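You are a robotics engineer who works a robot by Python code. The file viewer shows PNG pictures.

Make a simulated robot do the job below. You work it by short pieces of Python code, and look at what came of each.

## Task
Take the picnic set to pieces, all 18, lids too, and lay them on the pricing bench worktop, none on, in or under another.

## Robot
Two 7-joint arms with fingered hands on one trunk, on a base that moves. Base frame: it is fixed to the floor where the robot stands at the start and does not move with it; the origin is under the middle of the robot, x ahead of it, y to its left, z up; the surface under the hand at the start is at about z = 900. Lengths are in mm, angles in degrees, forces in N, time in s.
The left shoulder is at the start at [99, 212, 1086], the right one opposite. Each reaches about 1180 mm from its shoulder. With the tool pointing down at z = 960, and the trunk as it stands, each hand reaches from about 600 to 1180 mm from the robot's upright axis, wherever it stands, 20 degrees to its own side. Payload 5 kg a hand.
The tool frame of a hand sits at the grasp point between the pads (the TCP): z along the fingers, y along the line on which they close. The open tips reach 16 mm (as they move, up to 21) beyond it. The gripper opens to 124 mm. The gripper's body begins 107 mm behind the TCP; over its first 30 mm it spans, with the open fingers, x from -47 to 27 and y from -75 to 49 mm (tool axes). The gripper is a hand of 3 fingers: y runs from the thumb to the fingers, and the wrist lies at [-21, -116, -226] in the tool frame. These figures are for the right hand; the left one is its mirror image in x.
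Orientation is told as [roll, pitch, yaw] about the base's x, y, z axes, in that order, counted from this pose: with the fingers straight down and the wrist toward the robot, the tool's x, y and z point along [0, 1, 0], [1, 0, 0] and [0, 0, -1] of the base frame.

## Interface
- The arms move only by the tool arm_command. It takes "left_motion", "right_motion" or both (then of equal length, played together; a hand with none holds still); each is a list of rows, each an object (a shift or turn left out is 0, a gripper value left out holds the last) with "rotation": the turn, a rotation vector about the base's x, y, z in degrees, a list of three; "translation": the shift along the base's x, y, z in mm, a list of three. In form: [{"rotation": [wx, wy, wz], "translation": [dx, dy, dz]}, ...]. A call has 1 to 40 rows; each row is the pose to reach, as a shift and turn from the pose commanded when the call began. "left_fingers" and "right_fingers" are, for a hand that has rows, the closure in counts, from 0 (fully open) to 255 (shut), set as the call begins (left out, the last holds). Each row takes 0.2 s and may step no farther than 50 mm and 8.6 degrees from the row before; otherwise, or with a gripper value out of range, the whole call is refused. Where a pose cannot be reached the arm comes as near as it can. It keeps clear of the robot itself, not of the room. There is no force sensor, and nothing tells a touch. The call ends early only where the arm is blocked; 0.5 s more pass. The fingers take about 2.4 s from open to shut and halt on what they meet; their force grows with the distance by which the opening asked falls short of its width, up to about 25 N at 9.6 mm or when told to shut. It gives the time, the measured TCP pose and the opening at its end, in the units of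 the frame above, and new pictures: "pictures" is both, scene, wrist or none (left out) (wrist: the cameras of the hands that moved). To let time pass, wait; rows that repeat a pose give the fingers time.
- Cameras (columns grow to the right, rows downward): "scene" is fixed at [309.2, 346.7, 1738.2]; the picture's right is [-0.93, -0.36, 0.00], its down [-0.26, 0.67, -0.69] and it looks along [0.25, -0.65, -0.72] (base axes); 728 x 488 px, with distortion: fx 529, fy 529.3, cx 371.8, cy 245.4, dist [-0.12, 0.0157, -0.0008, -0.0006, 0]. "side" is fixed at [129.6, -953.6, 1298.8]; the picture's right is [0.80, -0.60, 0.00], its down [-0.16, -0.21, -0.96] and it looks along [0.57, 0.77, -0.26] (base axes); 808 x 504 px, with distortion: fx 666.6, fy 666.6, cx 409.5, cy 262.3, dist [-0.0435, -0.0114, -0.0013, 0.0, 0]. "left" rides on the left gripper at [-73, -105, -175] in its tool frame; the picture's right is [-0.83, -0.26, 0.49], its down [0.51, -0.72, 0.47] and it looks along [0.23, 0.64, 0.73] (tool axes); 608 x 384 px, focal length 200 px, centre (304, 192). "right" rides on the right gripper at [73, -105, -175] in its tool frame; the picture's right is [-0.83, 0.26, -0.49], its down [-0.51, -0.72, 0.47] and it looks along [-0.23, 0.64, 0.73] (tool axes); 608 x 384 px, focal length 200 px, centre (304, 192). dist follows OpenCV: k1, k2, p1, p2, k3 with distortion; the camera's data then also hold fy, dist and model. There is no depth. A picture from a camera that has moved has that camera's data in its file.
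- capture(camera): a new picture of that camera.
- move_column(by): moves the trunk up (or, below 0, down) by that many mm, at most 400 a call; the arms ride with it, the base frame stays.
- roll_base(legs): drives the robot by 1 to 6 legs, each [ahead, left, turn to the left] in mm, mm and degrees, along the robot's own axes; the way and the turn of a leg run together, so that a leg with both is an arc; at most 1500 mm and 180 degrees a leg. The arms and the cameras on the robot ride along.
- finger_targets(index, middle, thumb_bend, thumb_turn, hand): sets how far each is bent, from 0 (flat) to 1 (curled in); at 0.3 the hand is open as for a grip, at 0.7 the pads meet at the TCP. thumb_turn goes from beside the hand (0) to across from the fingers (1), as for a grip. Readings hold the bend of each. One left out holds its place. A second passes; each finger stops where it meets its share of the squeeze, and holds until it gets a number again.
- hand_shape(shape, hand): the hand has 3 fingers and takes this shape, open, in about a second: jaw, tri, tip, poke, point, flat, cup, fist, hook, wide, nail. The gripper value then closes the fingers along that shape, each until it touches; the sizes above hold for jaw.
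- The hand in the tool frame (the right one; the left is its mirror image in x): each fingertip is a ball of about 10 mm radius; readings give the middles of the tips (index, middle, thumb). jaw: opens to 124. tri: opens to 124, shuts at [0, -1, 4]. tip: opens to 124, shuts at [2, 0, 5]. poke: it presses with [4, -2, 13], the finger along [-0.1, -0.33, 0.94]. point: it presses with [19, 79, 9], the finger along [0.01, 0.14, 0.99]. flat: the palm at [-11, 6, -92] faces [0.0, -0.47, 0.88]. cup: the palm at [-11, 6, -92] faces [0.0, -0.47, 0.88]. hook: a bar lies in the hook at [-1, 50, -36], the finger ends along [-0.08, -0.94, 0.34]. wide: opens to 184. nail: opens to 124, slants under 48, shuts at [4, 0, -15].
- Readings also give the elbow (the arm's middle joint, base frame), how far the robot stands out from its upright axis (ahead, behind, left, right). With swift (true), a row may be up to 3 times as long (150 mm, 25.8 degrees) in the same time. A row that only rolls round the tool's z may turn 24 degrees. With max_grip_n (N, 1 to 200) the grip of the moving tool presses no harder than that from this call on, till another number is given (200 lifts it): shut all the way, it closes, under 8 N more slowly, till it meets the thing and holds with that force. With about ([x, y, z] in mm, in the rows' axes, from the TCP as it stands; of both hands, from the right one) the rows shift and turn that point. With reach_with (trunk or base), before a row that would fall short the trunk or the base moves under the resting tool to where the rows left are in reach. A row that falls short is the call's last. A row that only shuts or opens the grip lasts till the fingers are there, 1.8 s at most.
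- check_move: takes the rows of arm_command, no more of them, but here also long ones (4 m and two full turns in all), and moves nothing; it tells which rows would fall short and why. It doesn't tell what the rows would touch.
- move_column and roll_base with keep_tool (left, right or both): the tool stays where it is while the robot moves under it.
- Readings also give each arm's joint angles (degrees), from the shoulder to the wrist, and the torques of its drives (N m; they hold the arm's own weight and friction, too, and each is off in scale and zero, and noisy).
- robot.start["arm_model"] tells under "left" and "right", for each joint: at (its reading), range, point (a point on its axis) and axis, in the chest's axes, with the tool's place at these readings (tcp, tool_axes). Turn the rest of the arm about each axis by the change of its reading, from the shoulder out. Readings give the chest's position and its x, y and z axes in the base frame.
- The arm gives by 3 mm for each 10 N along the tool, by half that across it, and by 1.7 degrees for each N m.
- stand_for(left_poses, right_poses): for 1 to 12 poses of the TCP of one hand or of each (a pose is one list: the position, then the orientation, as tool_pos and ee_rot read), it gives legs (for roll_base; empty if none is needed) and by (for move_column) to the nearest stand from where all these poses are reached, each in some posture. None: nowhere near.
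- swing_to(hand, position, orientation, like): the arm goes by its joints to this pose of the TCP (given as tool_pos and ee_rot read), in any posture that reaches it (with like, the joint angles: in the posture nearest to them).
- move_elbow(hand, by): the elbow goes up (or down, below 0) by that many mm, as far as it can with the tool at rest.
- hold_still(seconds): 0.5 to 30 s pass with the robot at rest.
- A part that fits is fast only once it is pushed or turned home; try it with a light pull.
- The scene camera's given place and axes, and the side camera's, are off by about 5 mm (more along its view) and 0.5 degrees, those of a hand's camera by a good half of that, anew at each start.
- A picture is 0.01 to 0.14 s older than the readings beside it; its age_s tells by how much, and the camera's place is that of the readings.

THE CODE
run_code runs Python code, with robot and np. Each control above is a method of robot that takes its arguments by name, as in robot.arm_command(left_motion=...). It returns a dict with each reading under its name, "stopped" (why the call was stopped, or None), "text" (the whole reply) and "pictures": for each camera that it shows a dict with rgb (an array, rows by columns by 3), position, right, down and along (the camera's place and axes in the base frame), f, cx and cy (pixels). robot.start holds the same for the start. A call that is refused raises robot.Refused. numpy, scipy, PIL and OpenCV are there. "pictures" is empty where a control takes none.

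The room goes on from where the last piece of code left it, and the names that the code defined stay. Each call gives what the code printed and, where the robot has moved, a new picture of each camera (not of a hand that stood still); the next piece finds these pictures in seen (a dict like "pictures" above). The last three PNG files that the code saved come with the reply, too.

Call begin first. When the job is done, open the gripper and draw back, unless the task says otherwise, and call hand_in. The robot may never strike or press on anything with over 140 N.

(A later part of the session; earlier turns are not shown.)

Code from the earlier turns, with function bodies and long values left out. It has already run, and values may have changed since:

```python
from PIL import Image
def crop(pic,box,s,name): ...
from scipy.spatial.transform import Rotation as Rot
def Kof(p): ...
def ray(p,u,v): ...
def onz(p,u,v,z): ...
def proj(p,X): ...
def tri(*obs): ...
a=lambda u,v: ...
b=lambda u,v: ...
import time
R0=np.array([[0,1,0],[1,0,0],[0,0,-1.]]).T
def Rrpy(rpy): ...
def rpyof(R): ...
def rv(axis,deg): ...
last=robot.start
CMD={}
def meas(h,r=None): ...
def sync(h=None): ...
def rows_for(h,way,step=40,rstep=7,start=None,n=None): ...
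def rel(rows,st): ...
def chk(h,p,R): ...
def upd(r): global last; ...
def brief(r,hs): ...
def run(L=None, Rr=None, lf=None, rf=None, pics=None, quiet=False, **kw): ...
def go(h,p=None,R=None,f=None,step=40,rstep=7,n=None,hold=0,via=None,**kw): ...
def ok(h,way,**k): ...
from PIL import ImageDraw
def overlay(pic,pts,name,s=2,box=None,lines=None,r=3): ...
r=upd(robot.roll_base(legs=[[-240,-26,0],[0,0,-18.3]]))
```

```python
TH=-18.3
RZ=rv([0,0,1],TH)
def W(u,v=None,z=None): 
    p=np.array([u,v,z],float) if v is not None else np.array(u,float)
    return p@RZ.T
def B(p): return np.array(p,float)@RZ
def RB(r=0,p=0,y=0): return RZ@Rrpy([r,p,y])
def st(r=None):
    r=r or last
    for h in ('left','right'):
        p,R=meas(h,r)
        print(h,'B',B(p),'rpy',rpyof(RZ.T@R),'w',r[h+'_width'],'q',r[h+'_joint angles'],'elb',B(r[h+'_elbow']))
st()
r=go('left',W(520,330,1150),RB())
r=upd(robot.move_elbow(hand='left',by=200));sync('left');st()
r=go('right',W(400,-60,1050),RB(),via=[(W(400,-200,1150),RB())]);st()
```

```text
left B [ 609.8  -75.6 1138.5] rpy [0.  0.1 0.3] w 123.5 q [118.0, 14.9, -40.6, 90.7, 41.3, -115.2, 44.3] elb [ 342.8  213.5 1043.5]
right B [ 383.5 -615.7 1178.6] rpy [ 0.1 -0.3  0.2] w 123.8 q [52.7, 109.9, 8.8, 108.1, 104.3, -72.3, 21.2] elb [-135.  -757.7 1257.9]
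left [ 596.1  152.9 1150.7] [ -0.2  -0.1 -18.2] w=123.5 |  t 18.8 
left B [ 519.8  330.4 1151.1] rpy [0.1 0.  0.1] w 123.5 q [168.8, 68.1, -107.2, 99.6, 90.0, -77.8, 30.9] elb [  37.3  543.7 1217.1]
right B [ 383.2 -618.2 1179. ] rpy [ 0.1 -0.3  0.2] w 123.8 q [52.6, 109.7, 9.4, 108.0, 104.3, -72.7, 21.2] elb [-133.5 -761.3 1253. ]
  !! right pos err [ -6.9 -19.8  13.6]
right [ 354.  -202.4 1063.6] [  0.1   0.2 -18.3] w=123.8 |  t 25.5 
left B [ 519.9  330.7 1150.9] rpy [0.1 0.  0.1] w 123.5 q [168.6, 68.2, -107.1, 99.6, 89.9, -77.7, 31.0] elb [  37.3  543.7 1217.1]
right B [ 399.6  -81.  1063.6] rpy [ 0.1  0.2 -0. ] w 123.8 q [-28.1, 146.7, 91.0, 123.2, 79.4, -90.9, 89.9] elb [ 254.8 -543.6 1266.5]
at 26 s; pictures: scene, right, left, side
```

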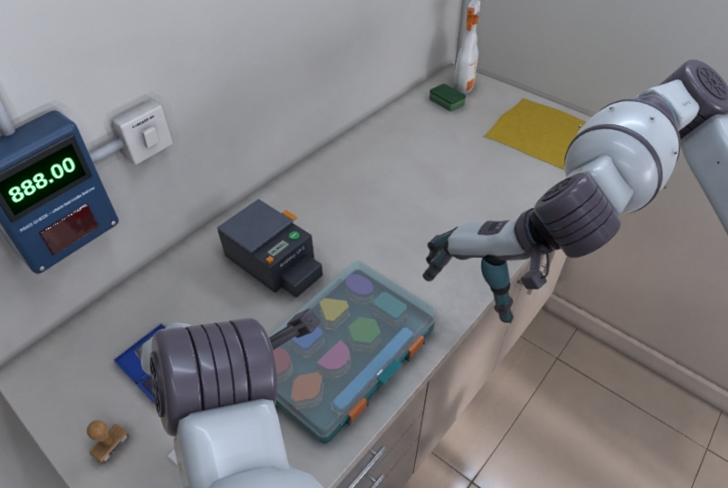

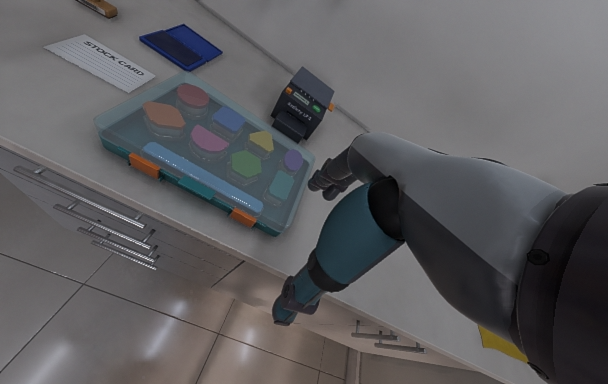

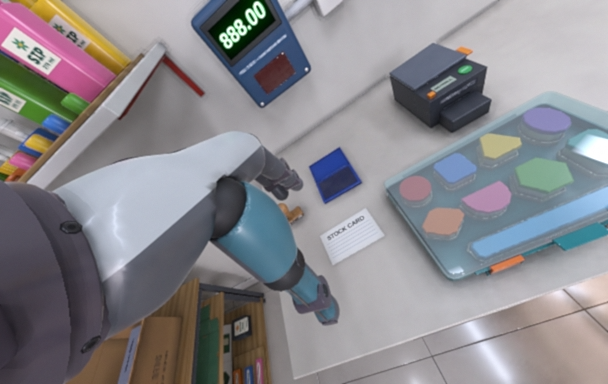

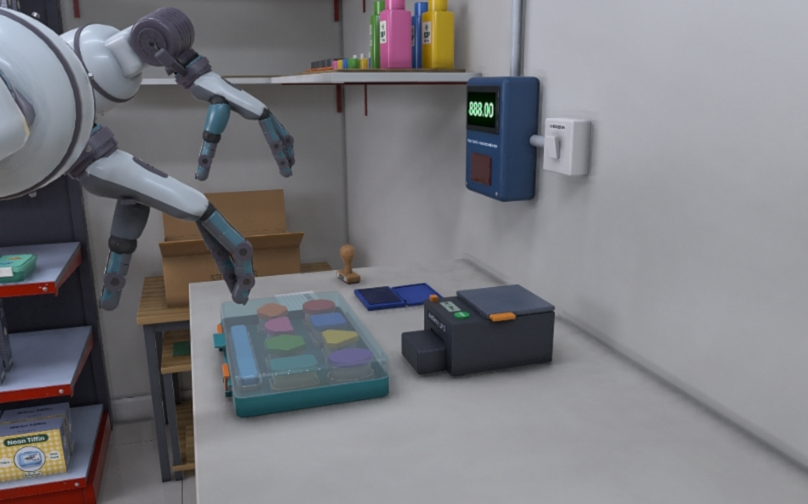

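```python
print(last['text'])
sync()
crop(seen['right'],(85,60,325,245),5,'a.png')
crop(seen['left'],(375,80,608,290),5,'b.png')
V1=dict(seen)
```

```text
t: 25.5
left_tool_pos: [597.4, 150.7, 1150.9]
left_ee_rot: [0.1, 0.0, -18.2]
left_width: 123.5
left_shape: jaw
left_bend: [0.3, 0.3, 0.3, 0.97]
left_fingertips: [[-9.2, 71.0, 3.6], [15.6, 71.9, 4.5], [-0.2, -71.9, 1.5]]
left_joint angles: [168.6, 68.2, -107.1, 99.6, 89.9, -77.7, 31.0]
left_joint torques: [39.82, -21.71, 18.94, -6.51, -0.46, 1.45, -0.08]
left_elbow: [206.1, 504.5, 1217.1]
right_tool_pos: [354.0, -202.4, 1063.6]
right_ee_rot: [0.1, 0.2, -18.3]
right_width: 123.8
right_shape: jaw
right_bend: [0.3, 0.3, 0.3, 0.97]
right_fingertips: [[9.2, 70.8, 4.0], [-16.8, 72.0, 4.8], [1.0, -72.0, 2.3]]
right_joint angles: [-28.1, 146.7, 91.0, 123.2, 79.4, -90.9, 89.9]
right_joint torques: [33.63, 0.76, 13.43, -6.25, -1.2, 0.51, 0.32]
right_elbow: [71.2, -596.1, 1266.5]
right hand out of reach, approached as far as the arm can: row 16 (row 16: joint 2 at its end (1 is at the shoulder); short by 21.0 mm and 0.0 degrees)
right joints allow a turn about the tool's z of: [0.0, -120.0]
trunk travel left (down, up): [-274.0, 289.0]
robot x, y, heading: [-241.0, -25.2, -18.3]
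stands out: [839.0, 297.0, 727.0, 518.0]
chest position: [-163.0, -51.8, 1096.9]
chest axes: [[0.7666, -0.2508, -0.5912], [0.3109, 0.9504, 0.0], [0.5619, -0.1838, 0.8065]]
at 26 s; pictures: a.png, b.png
```

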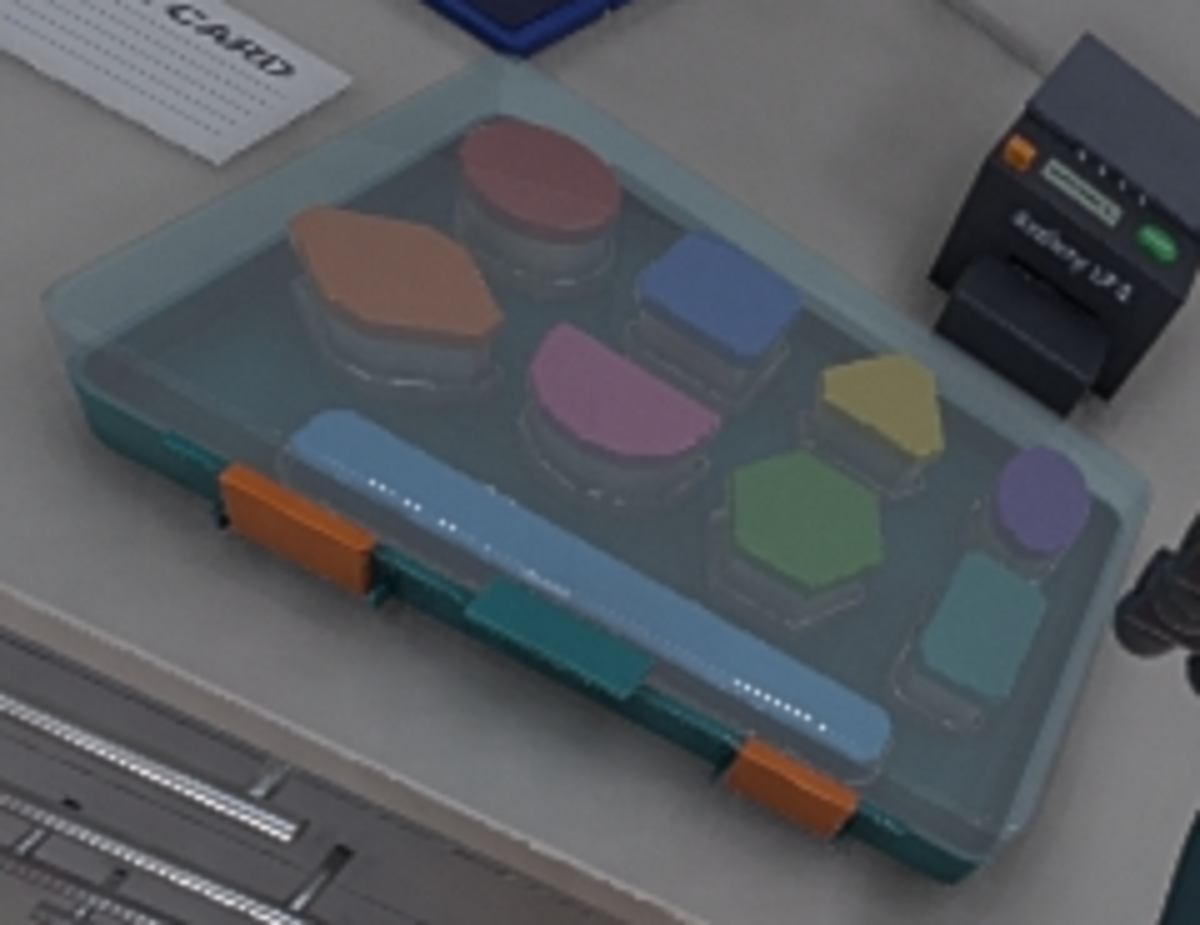

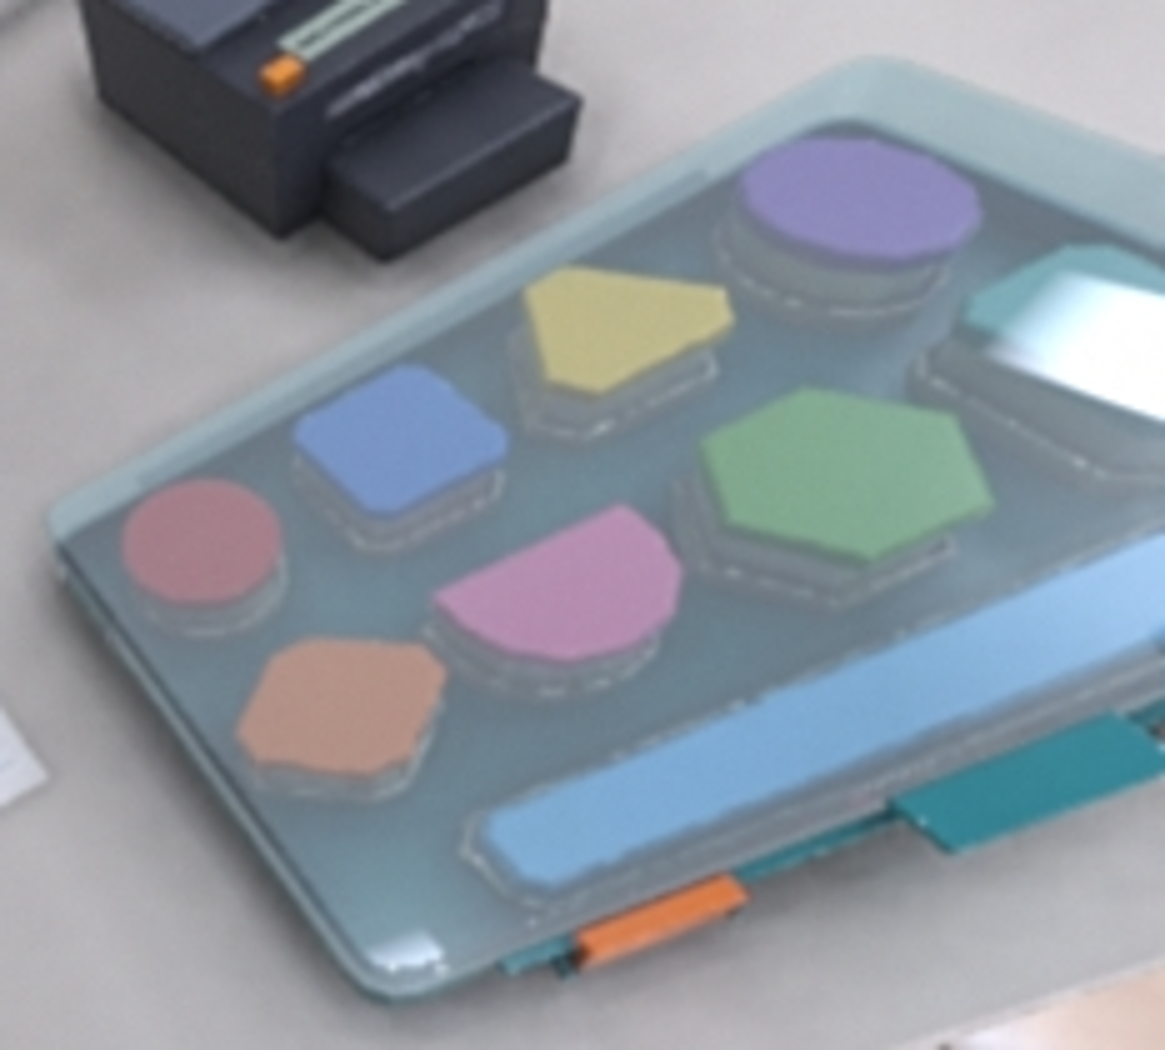

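```python
AM=robot.start['arm_model']
def fk(h,q,chest=None,allp=False):
    m=AM[h];Rm=np.eye(3);t=np.zeros(3);pts=[];axs=[]
    for i in range(7):
        a=np.array(m['axis'][i]);a=a/np.linalg.norm(a);pt=np.array(m['point'][i])
        pts.append(Rm@pt+t);axs.append(Rm@a)
        Ri=Rot.from_rotvec(a*np.radians(q[i]-m['at'][i])).as_matrix()
        t=Rm@(pt-Ri@pt)+t;Rm=Rm@Ri
    p=Rm@np.array(m['tcp'])+t;R=Rm@np.array(m['tool_axes']).T
    cp,cR=chest or (np.array(last['chest position']),np.array(last['chest axes']).T)
    p=cR@p+cp;R=cR@R
    if allp: return p,R,np.array(pts)@cR.T+cp,np.array(axs)@cR.T
    return p,R
for h in ('left','right'):
    p,R,pts,axs=fk(h,last[h+'_joint angles'],allp=True);print(h,p-meas(h)[0],rpyof(R));print(B(pts))
def ik(h,p,R,q0,chest=None,it=80):
    q=np.array(q0,float);rg=np.array(AM[h]['range']);mid=rg.mean(1);hw=(rg[:,1]-rg[:,0])/2
    for k in range(it):
        pc,Rc,pts,axs=fk(h,q,chest,True)
        e=np.r_[(p-pc)/300,Rot.from_matrix(R@Rc.T).as_rotvec()]
        J=np.vstack([np.cross(axs,pc-pts).T/300,axs.T])
        Ji=J.T@np.linalg.inv(J@J.T+1e-3*np.eye(6))
        x=(q-mid)/hw
        dq=Ji@e+(np.eye(7)-Ji@J)@(-0.3*np.sign(x)*np.abs(x)**7)*(k<it-15)
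        m=np.abs(dq).max()
        if m>.3:dq*=.3/m
        q=np.clip(q+np.degrees(dq),rg[:,0],rg[:,1])
    pc,Rc=fk(h,q,chest)
    return q,np.linalg.norm(p-pc),np.degrees(np.linalg.norm(Rot.from_matrix(R@Rc.T).as_rotvec())),np.min(np.minimum(q-rg[:,0],rg[:,1]-q))
r=upd(robot.move_column(by=150));sync();st();print(r['text'].split('right_elbow')[1])
```

```text
left [0.9 0.8 0.6] [  0.1  -0.  -18.2]
[[-122.8   27.6 1085.1]
 [-123.   111.4 1085.1]
 [ -84.1  244.8 1121. ]
 [  37.4  543.4 1218.5]
 [ 164.9  503.2 1276.8]
 [ 404.4  352.4 1376.9]
 [ 437.5  352.5 1333. ]]
right [ 1.1  0.2 -0.2] [  0.    0.2 -18.3]
[[-121.9 -228.3 1085.1]
 [-121.7 -312.  1085.1]
 [ -13.3 -390.5 1137. ]
 [ 256.9 -543.5 1267.4]
 [ 288.1 -402.1 1285.2]
 [ 285.6 -101.8 1289.4]
 [ 318.6 -101.8 1245.3]]
left B [ 521.5  328.3 1296.8] rpy [ 0.1  0.2 -0. ] w 123.5 q [116.4, 61.5, -50.3, 95.8, 73.3, -96.3, 27.1] elb [ 100.6  517.2 1248. ]
right B [ 373.8  -81.8 1281.3] rpy [ 0.3 -8.  -0.1] w 123.8 q [-28.8, 146.5, 91.2, 123.3, 79.1, -90.9, 90.0] elb [ 202.3 -546.3 1460.7]
: [20.5, -582.2, 1460.7]
trunk travel left (down, up): [-424.0, 139.0]
robot x, y, heading: [-240.9, -25.2, -18.3]
stands out: [841.0, 261.0, 710.0, 519.0]
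chest position: [-189.5, -43.6, 1240.3]
chest axes: [[0.8402, -0.2749, -0.4673], [0.3109, 0.9505, -0.0002], [0.4442, -0.1451, 0.8841]]
the right hand was carried 26.0 mm aside
at 28 s; pictures: scene, right, left, side
```

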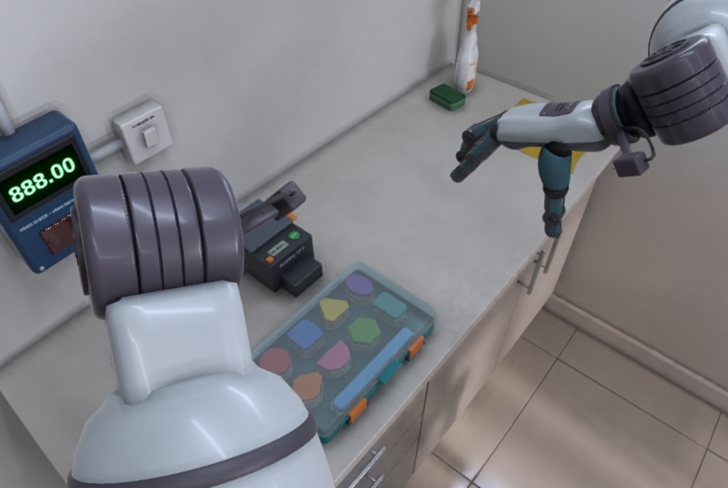

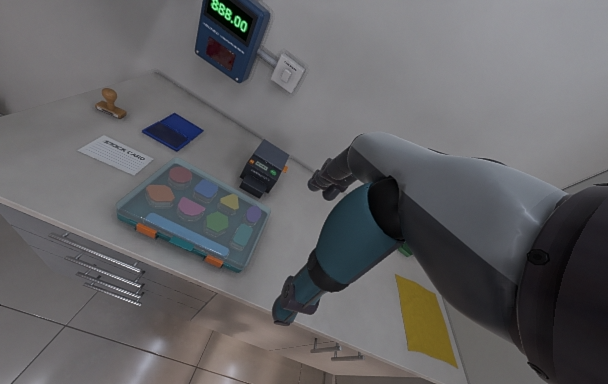

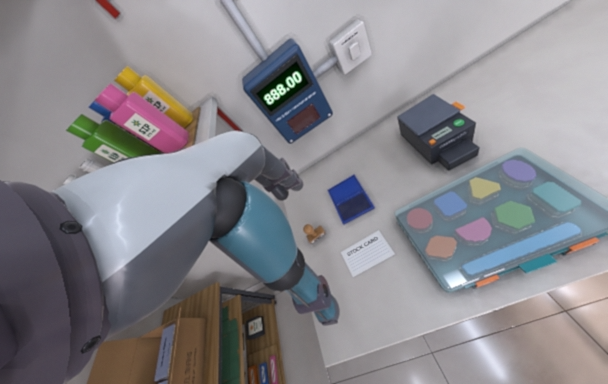

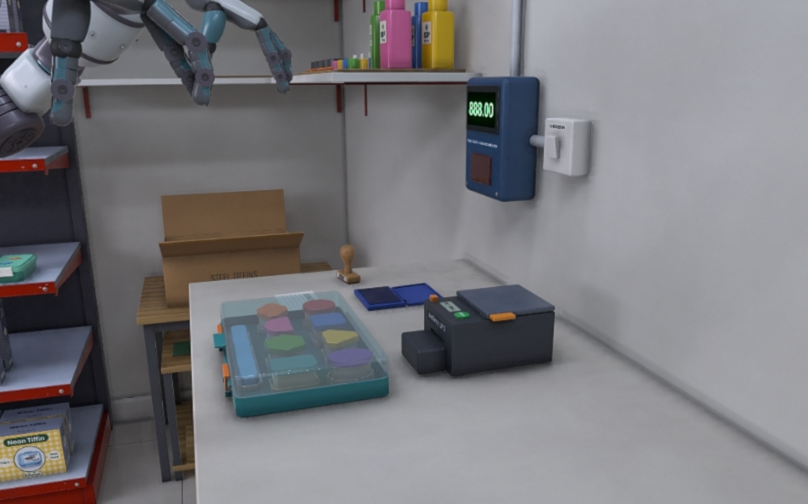

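```python
def fkq(h,q,chest):
    return fk(h,q,chest)
rng=np.random.default_rng(0)
SEED={'left':[[116,61,-50,96,73,-96,27],[80,60,-20,90,90,-70,30],[40,110,-24,95,105,-75,14]],'right':[[36,110,24,95,105,-75,14],[80,60,-20,90,90,-70,30],[116,61,-50,96,73,-96,27]]}
def best(h,p,R,chest=None):
    out=[]
    for s in SEED[h]:
        q,ep,er,m=ik(h,p,R,s,chest,it=45)
        out.append((m if (ep<2 and er<1) else -1,q))
    return max(out,key=lambda x:x[0])
ch=(np.array(last['chest position']),np.array(last['chest axes']).T)
t0=time.time()
for du in (0,-120):
    c=(ch[0]+W(du,0,0),ch[1]);print('du',du)
    for h,pp in [('right',(430,-30,935)),('right',(430,130,935)),('right',(610,160,940)),('right',(480,-400,920)),('right',(850,-600,920)),('left',(430,130,935)),('left',(540,-60,940)),('left',(520,-250,930))]:
        print(h,pp,[ (y,round(best(h,W(pp),RB(0,0,y),c)[0])) for y in (-90,-45,0,45,90)])
print(time.time()-t0)
```

```text
du 0
right (430, -30, 935) [(-90, 1), (-45, 18), (0, 26), (45, 28), (90, 40)]
right (430, 130, 935) [(-90, 4), (-45, 16), (0, 26), (45, 38), (90, 37)]
right (610, 160, 940) [(-90, -1), (-45, 9), (0, 22), (45, 28), (90, 22)]
right (480, -400, 920) [(-90, 11), (-45, 19), (0, 25), (45, 36), (90, 37)]
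right (850, -600, 920) [(-90, -1), (-45, -1), (0, -1), (45, -1), (90, -1)]
left (430, 130, 935) [(-90, 39), (-45, 25), (0, 16), (45, 16), (90, 11)]
left (540, -60, 940) [(-90, 41), (-45, 41), (0, 33), (45, 19), (90, 15)]
left (520, -250, 930) [(-90, 41), (-45, 44), (0, 29), (45, 19), (90, 13)]
du -120
right (430, -30, 935) [(-90, 14), (-45, 19), (0, 31), (45, 47), (90, 43)]
right (430, 130, 935) [(-90, 3), (-45, 16), (0, 29), (45, 34), (90, 31)]
right (610, 160, 940) [(-90, -1), (-45, -1), (0, 12), (45, 15), (90, -1)]
right (480, -400, 920) [(-90, 13), (-45, 24), (0, 44), (45, 53), (90, 31)]
right (850, -600, 920) [(-90, -1), (-45, -1), (0, -1), (45, -1), (90, -1)]
left (430, 130, 935) [(-90, 35), (-45, 44), (0, 34), (45, 20), (90, 13)]
left (540, -60, 940) [(-90, 36), (-45, 51), (0, 38), (45, 21), (90, 12)]
left (520, -250, 930) [(-90, 30), (-45, 37), (0, 33), (45, 19), (90, 5)]
3.063080072402954
at 28 s; pictures: none, as the robot has not moved
```

```python
def run(L=None,Rr=None,lf=None,rf=None,pics=None,quiet=False,**kw):
    n=max(len(L or []),len(Rr or []))
    if L: L=L+[L[-1]]*(n-len(L))
    if Rr: Rr=Rr+[Rr[-1]]*(n-len(Rr))
    hs=[h for h,x in (('left',L),('right',Rr)) if x]
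    for i in range(0,n,40):
        a=dict(kw)
        if L: a['left_motion']=rel(L[i:i+40],CMD['left'])
        if Rr: a['right_motion']=rel(Rr[i:i+40],CMD['right'])
        if lf is not None: a['left_fingers']=lf
        if rf is not None: a['right_fingers']=rf
        if pics and i+40>=n: a['pictures']=pics
        r=upd(robot.arm_command(**a))
        extra=[l for l in r['text'].split('\n') if not l.startswith(('t:','left_','right_','trunk travel','robot x','stands out','chest ')) and 'joints allow' not in l and l.strip()]
        if r['stopped'] or any('out of reach' in l for l in extra):
            print(extra)
            for h in hs: sync(h)
            brief(r,hs); raise RuntimeError('short/stopped')
        if extra and not quiet: print(extra)
        if L: CMD['left']=L[i:i+40][-1]
        if Rr: CMD['right']=Rr[i:i+40][-1]
    for h in hs:
        e=np.linalg.norm(meas(h)[0]-CMD[h][0])
        if e>4: print('  !!',h,'pos err',B(meas(h)[0]-CMD[h][0]))
    if not quiet: brief(r,hs)
    return r
def brief(r,hs):
    s=''
    for h in hs:
        p,R=meas(h,r)
        s+=f"{h} B{B(p)} {rpyof(RZ.T@R)} w={r[h+'_width']} | "
    print(s,'t',r['t'],'STOP '+str(r['stopped']) if r['stopped'] else '')
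CAM={'right':(np.array([73,-105,-175.]),np.array([[-0.83,0.26,-0.49],[-0.51,-0.72,0.47],[-0.23,0.64,0.73]])),'left':(np.array([-73,-105,-175.]),np.array([[-0.83,-0.26,0.49],[0.51,-0.72,0.47],[0.23,0.64,0.73]]))}
def vcam(h,p,R):
    o,A=CAM[h]; return dict(position=p+R@o,right=R@A[0],down=R@A[1],along=R@A[2],f=199.8,cx=304.,cy=192.)
L1=W(452,-25,925)
for pp,rp in [((530,-150,945),(0,-30,20)),((500,-160,940),(0,-30,0)),((520,-150,950),(0,-40,0)),((500,-150,940),(20,-30,20)),((530,20,1000),(0,-40,30))]:
    c=vcam('right',W(pp),RB(*rp));print(B(c['position']),np.linalg.norm(c['position']-L1),proj(c,L1),ok('right',[(W(500,-170,1080),RB(*rp)),(W(pp),RB(*rp))]))
```

```text
[ 337.4 -142.4 1044.1] 202.74600718641108 [[140.9 188.9]] (True, 'every row is in reach')
[ 321.6  -87.  1039.1] 184.02471926271525 [[138.1 199.3]] (True, 'every row is in reach')
[ 327.1  -77.  1016.6] 163.3823557430792 [[127.5 221.1]] (True, 'every row is in reach')
[ 322.6 -205.3 1051.5] 255.46881524297166 [[186.1 206. ]] (True, 'every row is in reach')
[ 326.4  -13.2 1066.6] 189.60014212090354 [[262.8 379.5]] (True, 'every row is in reach')
at 28 s; pictures: scene, side
```

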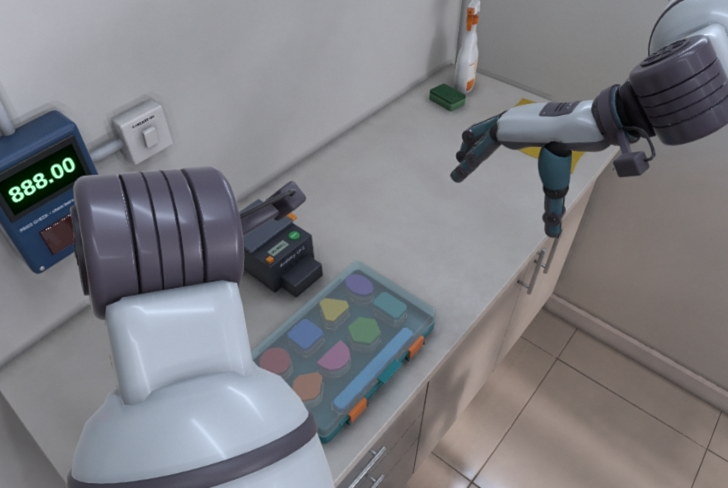

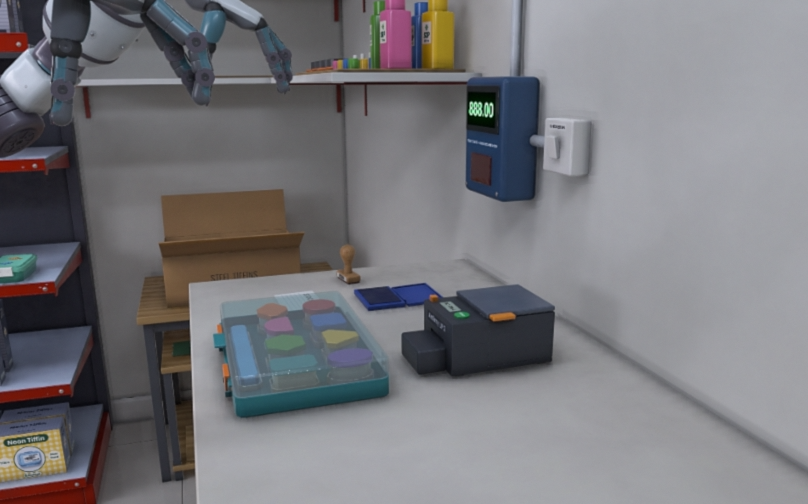

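```python
VIEWS=[]
def snap(h):
    r=robot.capture(camera=h); p=r['pictures'][h]; p['h']=h; p['tool']=meas(h,r) if h in('left','right') and h+'_tool_pos' in r else None
    return p
go('right',W(520,-170,1060),RB(0,-30,0),f=200);VIEWS.append(snap('right'))
go('right',W(560,-170,975),RB(0,-35,-5));VIEWS.append(snap('right'))
go('right',W(580,20,1030),RB(0,-25,0),via=[(W(560,-150,1040),RB(0,-30,0))]);VIEWS.append(snap('right'))
go('right',W(560,-60,1030),RB(0,10,60));VIEWS.append(snap('right'))
print(VIEWS[0].keys(),VIEWS[0]['tool'])
crop(VIEWS[1],(0,60,330,330),4,'a.png');crop(VIEWS[2],(0,110,400,384),3.5,'b.png');crop(VIEWS[3],(0,50,400,384),3,'c.png')
```

```text
right B[ 521.4 -166.5 1060.2] [ -0.1 -30.1  -0. ] w=27.9 |  t 30.6 
right B[ 559.7 -167.1  977.4] [ -0.2 -35.2  -4.9] w=28.4 |  t 31.7 
['right hand out of reach, approached as far as the arm can: row 4 (row 4: joint 1, 2 at its end (1 is at the shoulder); short by 10.0 mm and 0.0 degrees)']
right B[ 565.2  -89.  1038.2] [ -0.3 -28.6  -0.1] w=28.4 |  t 33.9 
Traceback (most recent call last):
  File "code17", line 8, in <module>
    go('right',W(580,20,1030),RB(0,-25,0),via=[(W(560,-150,1040),RB(0,-30,0))]);VIEWS.append(snap('right'))
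    ~~^^^^^^^^^^^^^^^^^^^^^^^^^^^^^^^^^^^^^^^^^^^^^^^^^^^^^^^^^^^^^^^^^^^^^^^^^
  File "code4", line 39, in go
    return run(**{'L' if h=='left' else 'Rr':rows,'lf' if h=='left' else 'rf':f},**kw)
  File "code16", line 19, in run
    brief(r,hs); raise RuntimeError('short/stopped')
                 ^^^^^^^^^^^^^^^^^^^^^^^^^^^^^^^^^^^
RuntimeError: short/stopped
at 34 s; pictures: scene, right, side
```

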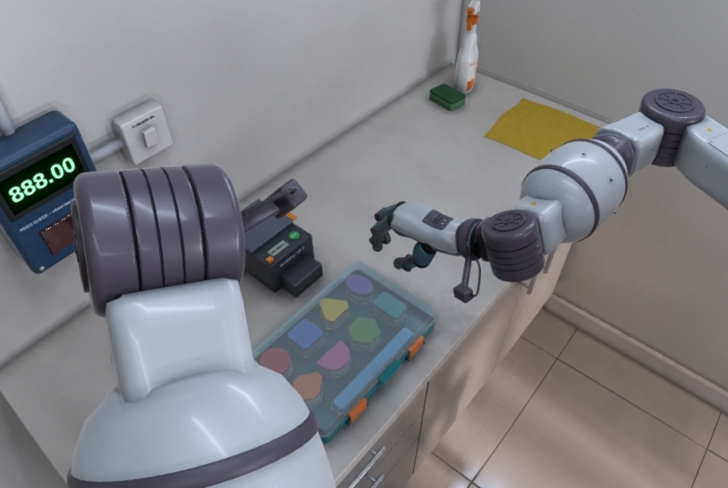

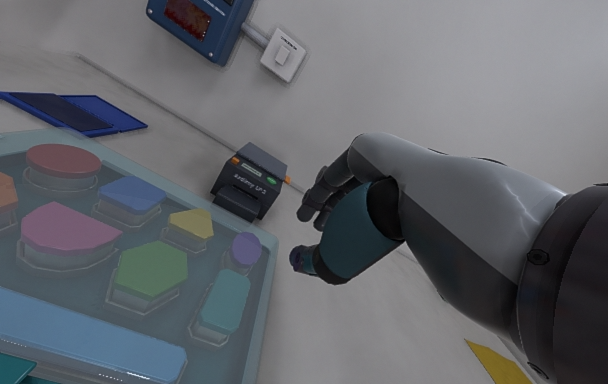

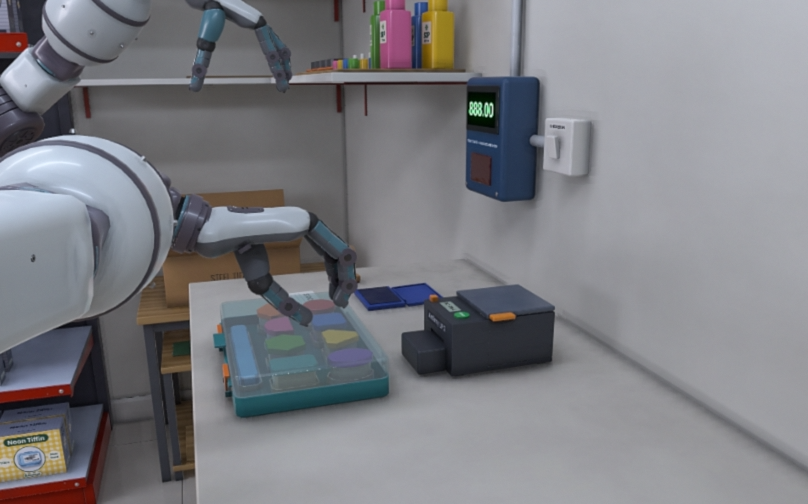

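```python
st()
def sols(h,p,R,n=30,chest=None):
    rg=np.array(AM[h]['range']);out=[]
    for i in range(n):
        s=rng.uniform(rg[:,0]*.8,rg[:,1]*.8)
        q,ep,er,m=ik(h,p,R,s,chest,it=70)
        if ep<2 and er<1: out.append((m,q))
    out.sort(key=lambda x:-x[0]);return out
for m,q in sols('right',W(520,-100,1080),RB(0,-20,0))[:14]: print(round(m),q,B(fk('right',q,allp=True)[2][3]))
print(VIEWS[0].keys(),VIEWS[0]['tool'])
crop(VIEWS[1],(0,60,330,384),3.5,'a.png');crop(VIEWS[0],(0,110,400,384),3,'b.png')
```

```text
left B [ 520.8  327.  1299.2] rpy [ 0.2  0.1 -0. ] w 123.5 q [117.2, 61.5, -50.8, 95.7, 73.5, -96.5, 27.1] elb [ 104.   518.1 1248.3]
right B [ 565.2  -89.  1038.2] rpy [ -0.3 -28.6  -0.1] w 28.4 q [-65.0, 146.7, 87.1, 116.6, 19.9, -83.2, 90.0] elb [ 270.3 -541.6 1205.4]
23 [120.9  35.4 -90.3 120.8  35.9 -86.2  87.6] [ 263.9 -558.8 1250.8]
23 [116.2  35.3 -85.1 120.8  34.  -88.6  84.2] [ 264.9 -557.8 1220.8]
23 [110.9  34.6 -79.2 120.8  31.7 -91.1  80.3] [ 265.  -553.9 1185.9]
23 [ 130.9   34.6 -101.4  120.8 -140.6   80.9  -85.4] [ 258.7 -553.3 1315.6]
23 [ 131.8   34.4 -102.5  120.8 -140.3   80.3  -84.7] [ 258.  -552.2 1321.9]
23 [ 131.9   34.4 -102.6  120.8 -140.3   80.3  -84.6] [ 258.  -552.2 1322.4]
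20 [103.5  33.  -70.9 120.8  28.1 -94.5  74.4] [ 263.  -543.2 1136.9]
11 [  66.3   -0.7  -25.4  120.8   -8.9 -104.    22. ] [ 174.8 -290.1  874.9]
11 [  66.5   -0.2  -25.7  120.8   -8.5 -104.    22.6] [ 176.2 -293.9  876. ]
11 [  66.6   -0.   -25.9  120.8   -8.3 -104.1   22.8] [ 176.8 -295.3  876.4]
11 [  67.3    1.4  -26.9  120.8   -7.  -104.3   24.5] [ 181.1 -306.7  880.1]
0 [-43.5 146.7  72.3 120.7  41.2 -77.5  98.6] [ 253.8 -545.4 1352.8]
0 [-43.5 146.7  72.3 120.7  41.2 -77.5  98.6] [ 253.8 -545.4 1352.8]
0 [-43.5 146.7  72.3 120.7  41.2 -77.5  98.6] [ 253.8 -545.4 1352.8]
dict_keys(['position', 'right', 'down', 'along', 'f', 'cx', 'cy', 'age_s', 'rgb', 'h', 'tool']) None
at 34 s; pictures: a.png, b.png
```

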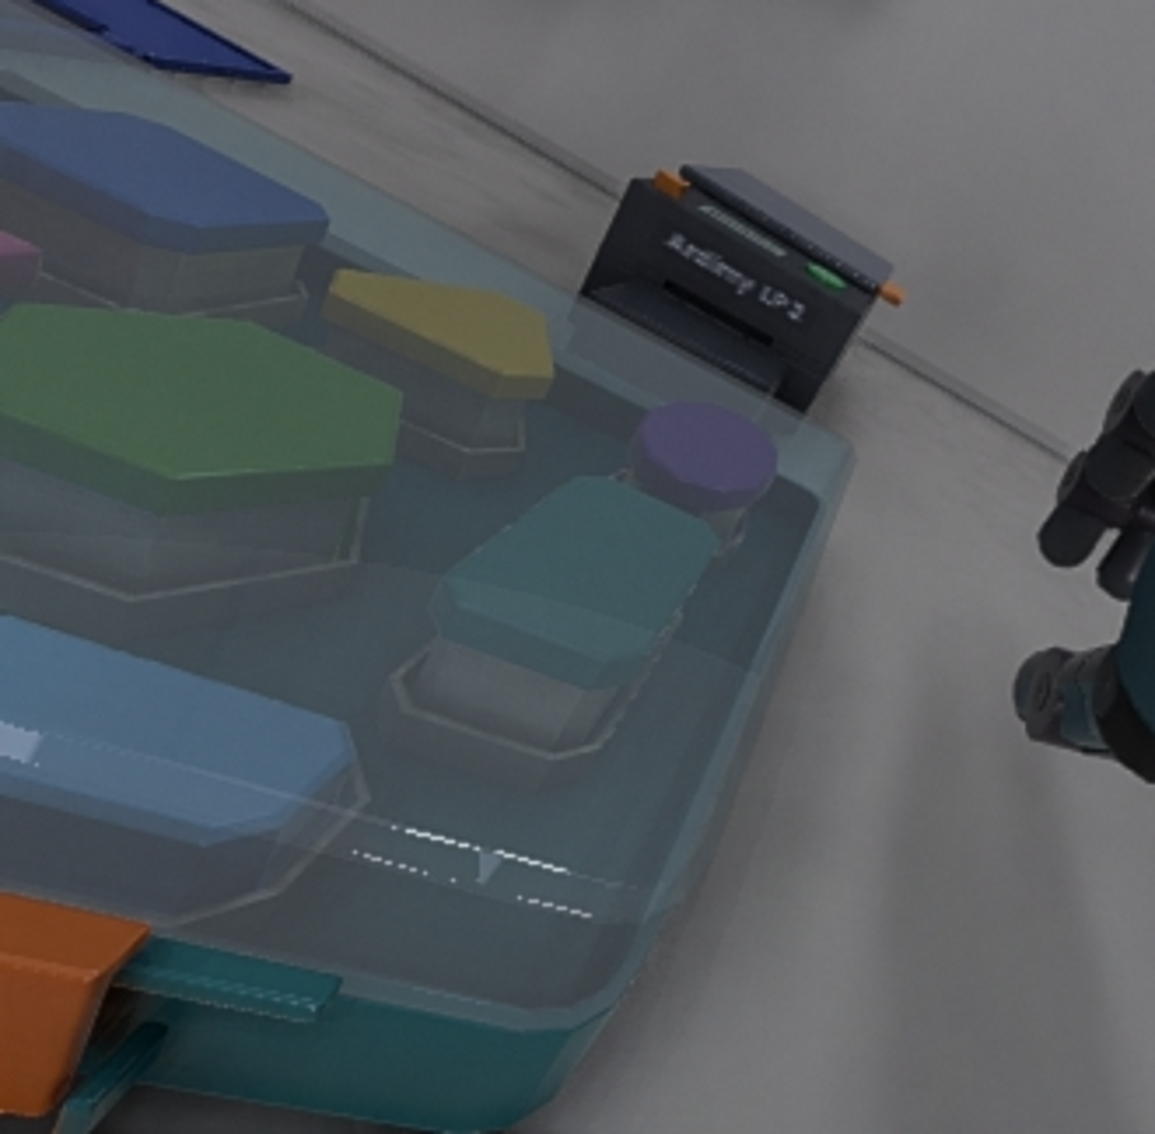

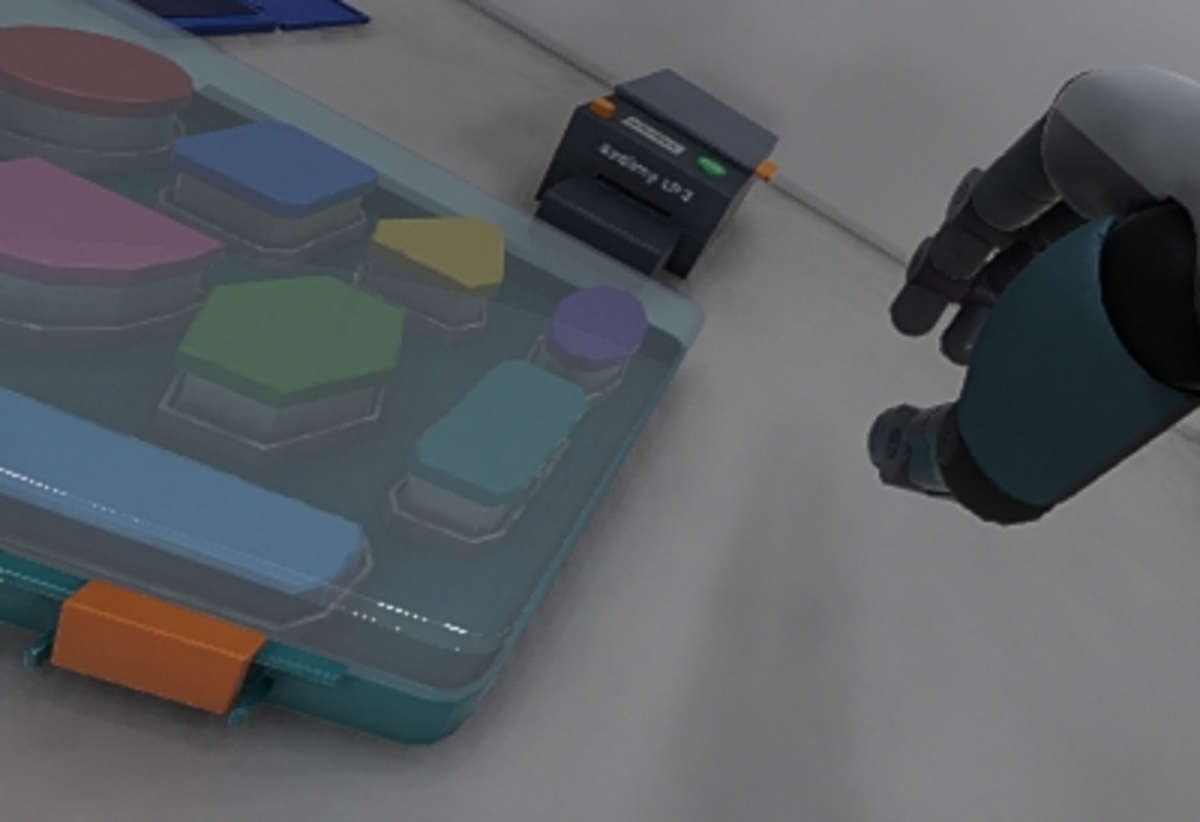

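```python
go('right',W(480,-380,1180),RB(0,-10,0),via=[(W(540,-200,1120),RB(0,-20,0))]);st()
for m,q in sols('right',W(480,-380,1180),RB(0,0,0))[:10]: print(round(m),q,B(fk('right',q,allp=True)[2][3]))
```

```text
right B[ 481.5 -381.4 1180. ] [  0.1 -10.    0.3] w=28.4 |  t 36.9 
left B [ 520.9  327.  1299.2] rpy [ 0.2  0.1 -0. ] w 123.5 q [116.5, 61.4, -50.2, 95.7, 73.2, -96.6, 27.0] elb [ 103.5  517.6 1246.2]
right B [ 481.5 -381.4 1180. ] rpy [  0.1 -10.    0.3] w 28.4 q [-37.8, 112.0, 81.9, 122.4, 66.3, -70.4, 59.2] elb [  47.7 -743.1 1314.5]
28 [119.3  62.8 -68.9 116.   71.2 -87.   50.9] [ 100.6 -721.8 1250.2]
28 [119.5  62.9 -69.1 116.   71.2 -86.9  51. ] [ 100.4 -721.9 1250.8]
28 [121.1  63.1 -71.1 116.   71.7 -86.1  51.2] [  98.3 -722.9 1256.5]
28 [123.1  63.4 -73.5 116.   72.2 -85.2  51.5] [  95.8 -723.9 1263.3]
28 [126.6  63.8 -77.8 116.   73.1 -83.5  52.1] [  91.5 -725.3 1275.3]
28 [126.   63.7 -77.  116.   72.9 -83.8  52. ] [  92.2 -725.1 1273.1]
28 [124.9  63.6 -75.7 116.   72.6 -84.4  51.8] [  93.6 -724.6 1269.3]
28 [ 129.1   64.   -80.8  116.1 -106.3   82.4 -127.6] [  88.6 -726.  1283.4]
28 [119.3  62.8 -68.8 116.   71.2 -87.1  50.9] [ 100.7 -721.8 1250. ]
28 [119.3  62.8 -68.8 116.   71.2 -87.1  50.9] [ 100.7 -721.8 1249.9]
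at 37 s; pictures: scene, right, side
```

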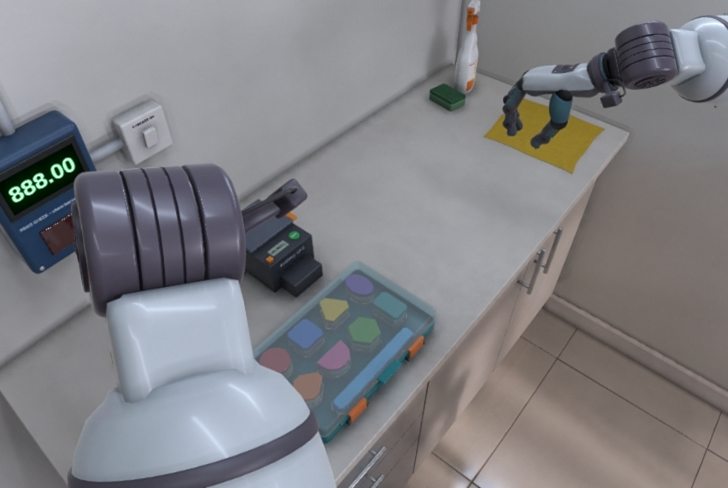

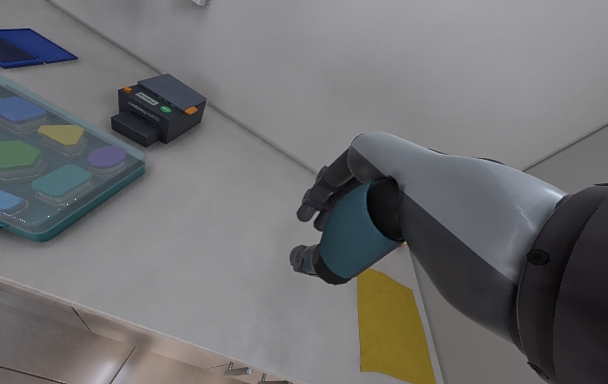

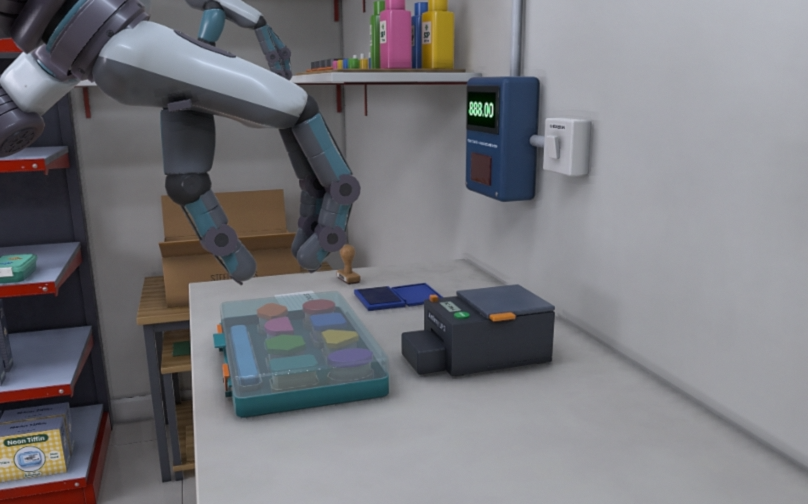

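```python
def swing(h,p,R,like=None):
    a=dict(hand=h,position=list(map(float,p)),orientation=list(map(float,rpyof(R))))
    if like is not None: a['like']=list(map(float,like))
    r=upd(robot.swing_to(**a));sync(h);brief(r,[h]);return r
swing('right',W(480,-380,1180),RB(0,0,0),[119.3,62.8,-68.9,116,71.2,-87,50.9]);st()
Rv=RZ@rv([0,0,1],-14)@rv([1,0,0],-14)@R0
go('right',W(520,-480,1190),Rv,f=0,hold=5)
PROF={}
def shape(h,s):
    r=upd(robot.hand_shape(shape=s,hand=h));return r
def prof(name):
    p=robot.capture(camera='side')['pictures']['side'];PROF[name]=(p,meas('right'),last['right_fingertips'],last['right_width'],last['right_bend']);print(name,last['right_fingertips'],last['right_width'],last['right_bend'])
for s in ('jaw','tip','nail'):
    shape('right',s)
    for f in (100,150,190,255):
        go('right',f=f,quiet=True);prof(s+str(f))
shape('right','poke');prof('poke')
shape('right','point');prof('point')
shape('right','hook');prof('hook')
shape('right','jaw')
def sheet(ims,cols,name):
    w,h=ims[0].size;S_=Image.new('RGB',(w*cols,h*((len(ims)+cols-1)//cols)))
    for i,im in enumerate(ims):S_.paste(im,((i%cols)*w,(i//cols)*h))
    S_.save(name)
ims=[]
for k,v in PROF.items():
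    im=Image.fromarray(v[0]['rgb']).crop((200,30,560,330));ImageDraw.Draw(im).text((5,5),k,fill=(255,0,0));ims.append(im)
sheet(ims,4,'a.png')
```

```text
right B[ 479.7 -379.4 1180.1] [ 0.3  0.  -0.1] w=28.4 |  t 46.8 
left B [ 520.6  326.9 1299.4] rpy [ 0.2  0.1 -0. ] w 123.5 q [126.2, 61.8, -56.8, 94.0, 76.4, -96.4, 27.2] elb [ 103.5  517.6 1246.2]
right B [ 479.7 -379.4 1180.1] rpy [ 0.3  0.  -0.1] w 28.4 q [6.0, 129.9, 32.6, 115.2, 93.9, -51.8, 54.8] elb [  19.4 -665.1 1484.8]
right B[ 519.4 -481.1 1188.7] [-14.4   0.  -13.9] w=119.9 |  t 48.6 
jaw100 [[8.0, 47.2, 5.1], [-15.0, 46.7, 5.6], [0.1, -49.3, 4.2]] 77.1 [0.46, 0.46, 0.44, 0.99]
jaw150 [[7.9, 34.7, 4.5], [-14.5, 34.8, 5.3], [-0.4, -36.7, 4.0]] 50.5 [0.54, 0.54, 0.54, 1.0]
jaw190 [[7.9, 24.3, 4.4], [-15.7, 24.7, 5.3], [-0.1, -26.2, 3.9]] 31.1 [0.6, 0.6, 0.6, 1.0]
jaw255 [[9.2, 4.6, 4.4], [-15.1, 2.8, 4.1], [-0.2, -7.3, 2.3]] 0.0 [0.7, 0.71, 0.7, 1.0]
tip100 [[-1.2, 47.3, 5.0], [-13.6, -3.9, -55.8], [-0.5, -48.6, 3.7]] 74.6 [0.45, 0.93, 0.46, 1.0]
tip150 [[1.4, 32.5, 4.8], [-12.9, -5.3, -57.2], [-0.3, -32.1, 2.9]] 46.2 [0.55, 0.93, 0.55, 1.0]
tip190 [[1.7, 26.3, 5.0], [-12.7, -3.3, -57.1], [-0.4, -27.3, 3.4]] 32.7 [0.59, 0.93, 0.59, 1.0]
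tip255 [[3.4, 4.7, 5.1], [-12.8, -4.0, -59.7], [0.2, -7.8, 2.1]] 0.0 [0.69, 0.95, 0.7, 1.0]
nail100 [[1.5, 45.1, 5.1], [-13.2, -4.4, -56.7], [0.4, -46.6, 4.0]] 72.0 [0.46, 0.93, 0.46, 1.0]
nail150 [[2.8, 35.3, -13.5], [-13.2, -4.4, -56.7], [1.6, -36.4, -13.6]] 51.2 [0.62, 0.93, 0.44, 1.0]
nail190 [[4.9, 24.7, -15.0], [-13.2, -4.4, -56.7], [2.5, -26.8, -16.3]] 31.8 [0.71, 0.93, 0.5, 1.0]
nail255 [[7.0, 6.1, -14.3], [-13.2, -4.4, -56.7], [3.0, -10.5, -17.6]] 0.0 [0.76, 0.93, 0.54, 1.0]
poke [[4.7, -2.6, 3.3], [-12.5, -4.3, -54.1], [22.5, 5.7, -44.0]] 0.0 [0.72, 0.91, 1.0, 0.83]
point [[18.5, 79.6, -0.6], [-12.5, -9.0, -66.8], [25.6, 40.1, -32.7]] 0.0 [0.27, 0.99, 0.98, 0.61]
hook [[11.8, 43.0, -18.6], [-15.2, 49.7, -10.2], [61.3, 59.4, -52.7]] 39.9 [0.57, 0.49, 0.75, 0.12]
at 76 s; pictures: scene, right, side, a.png
```

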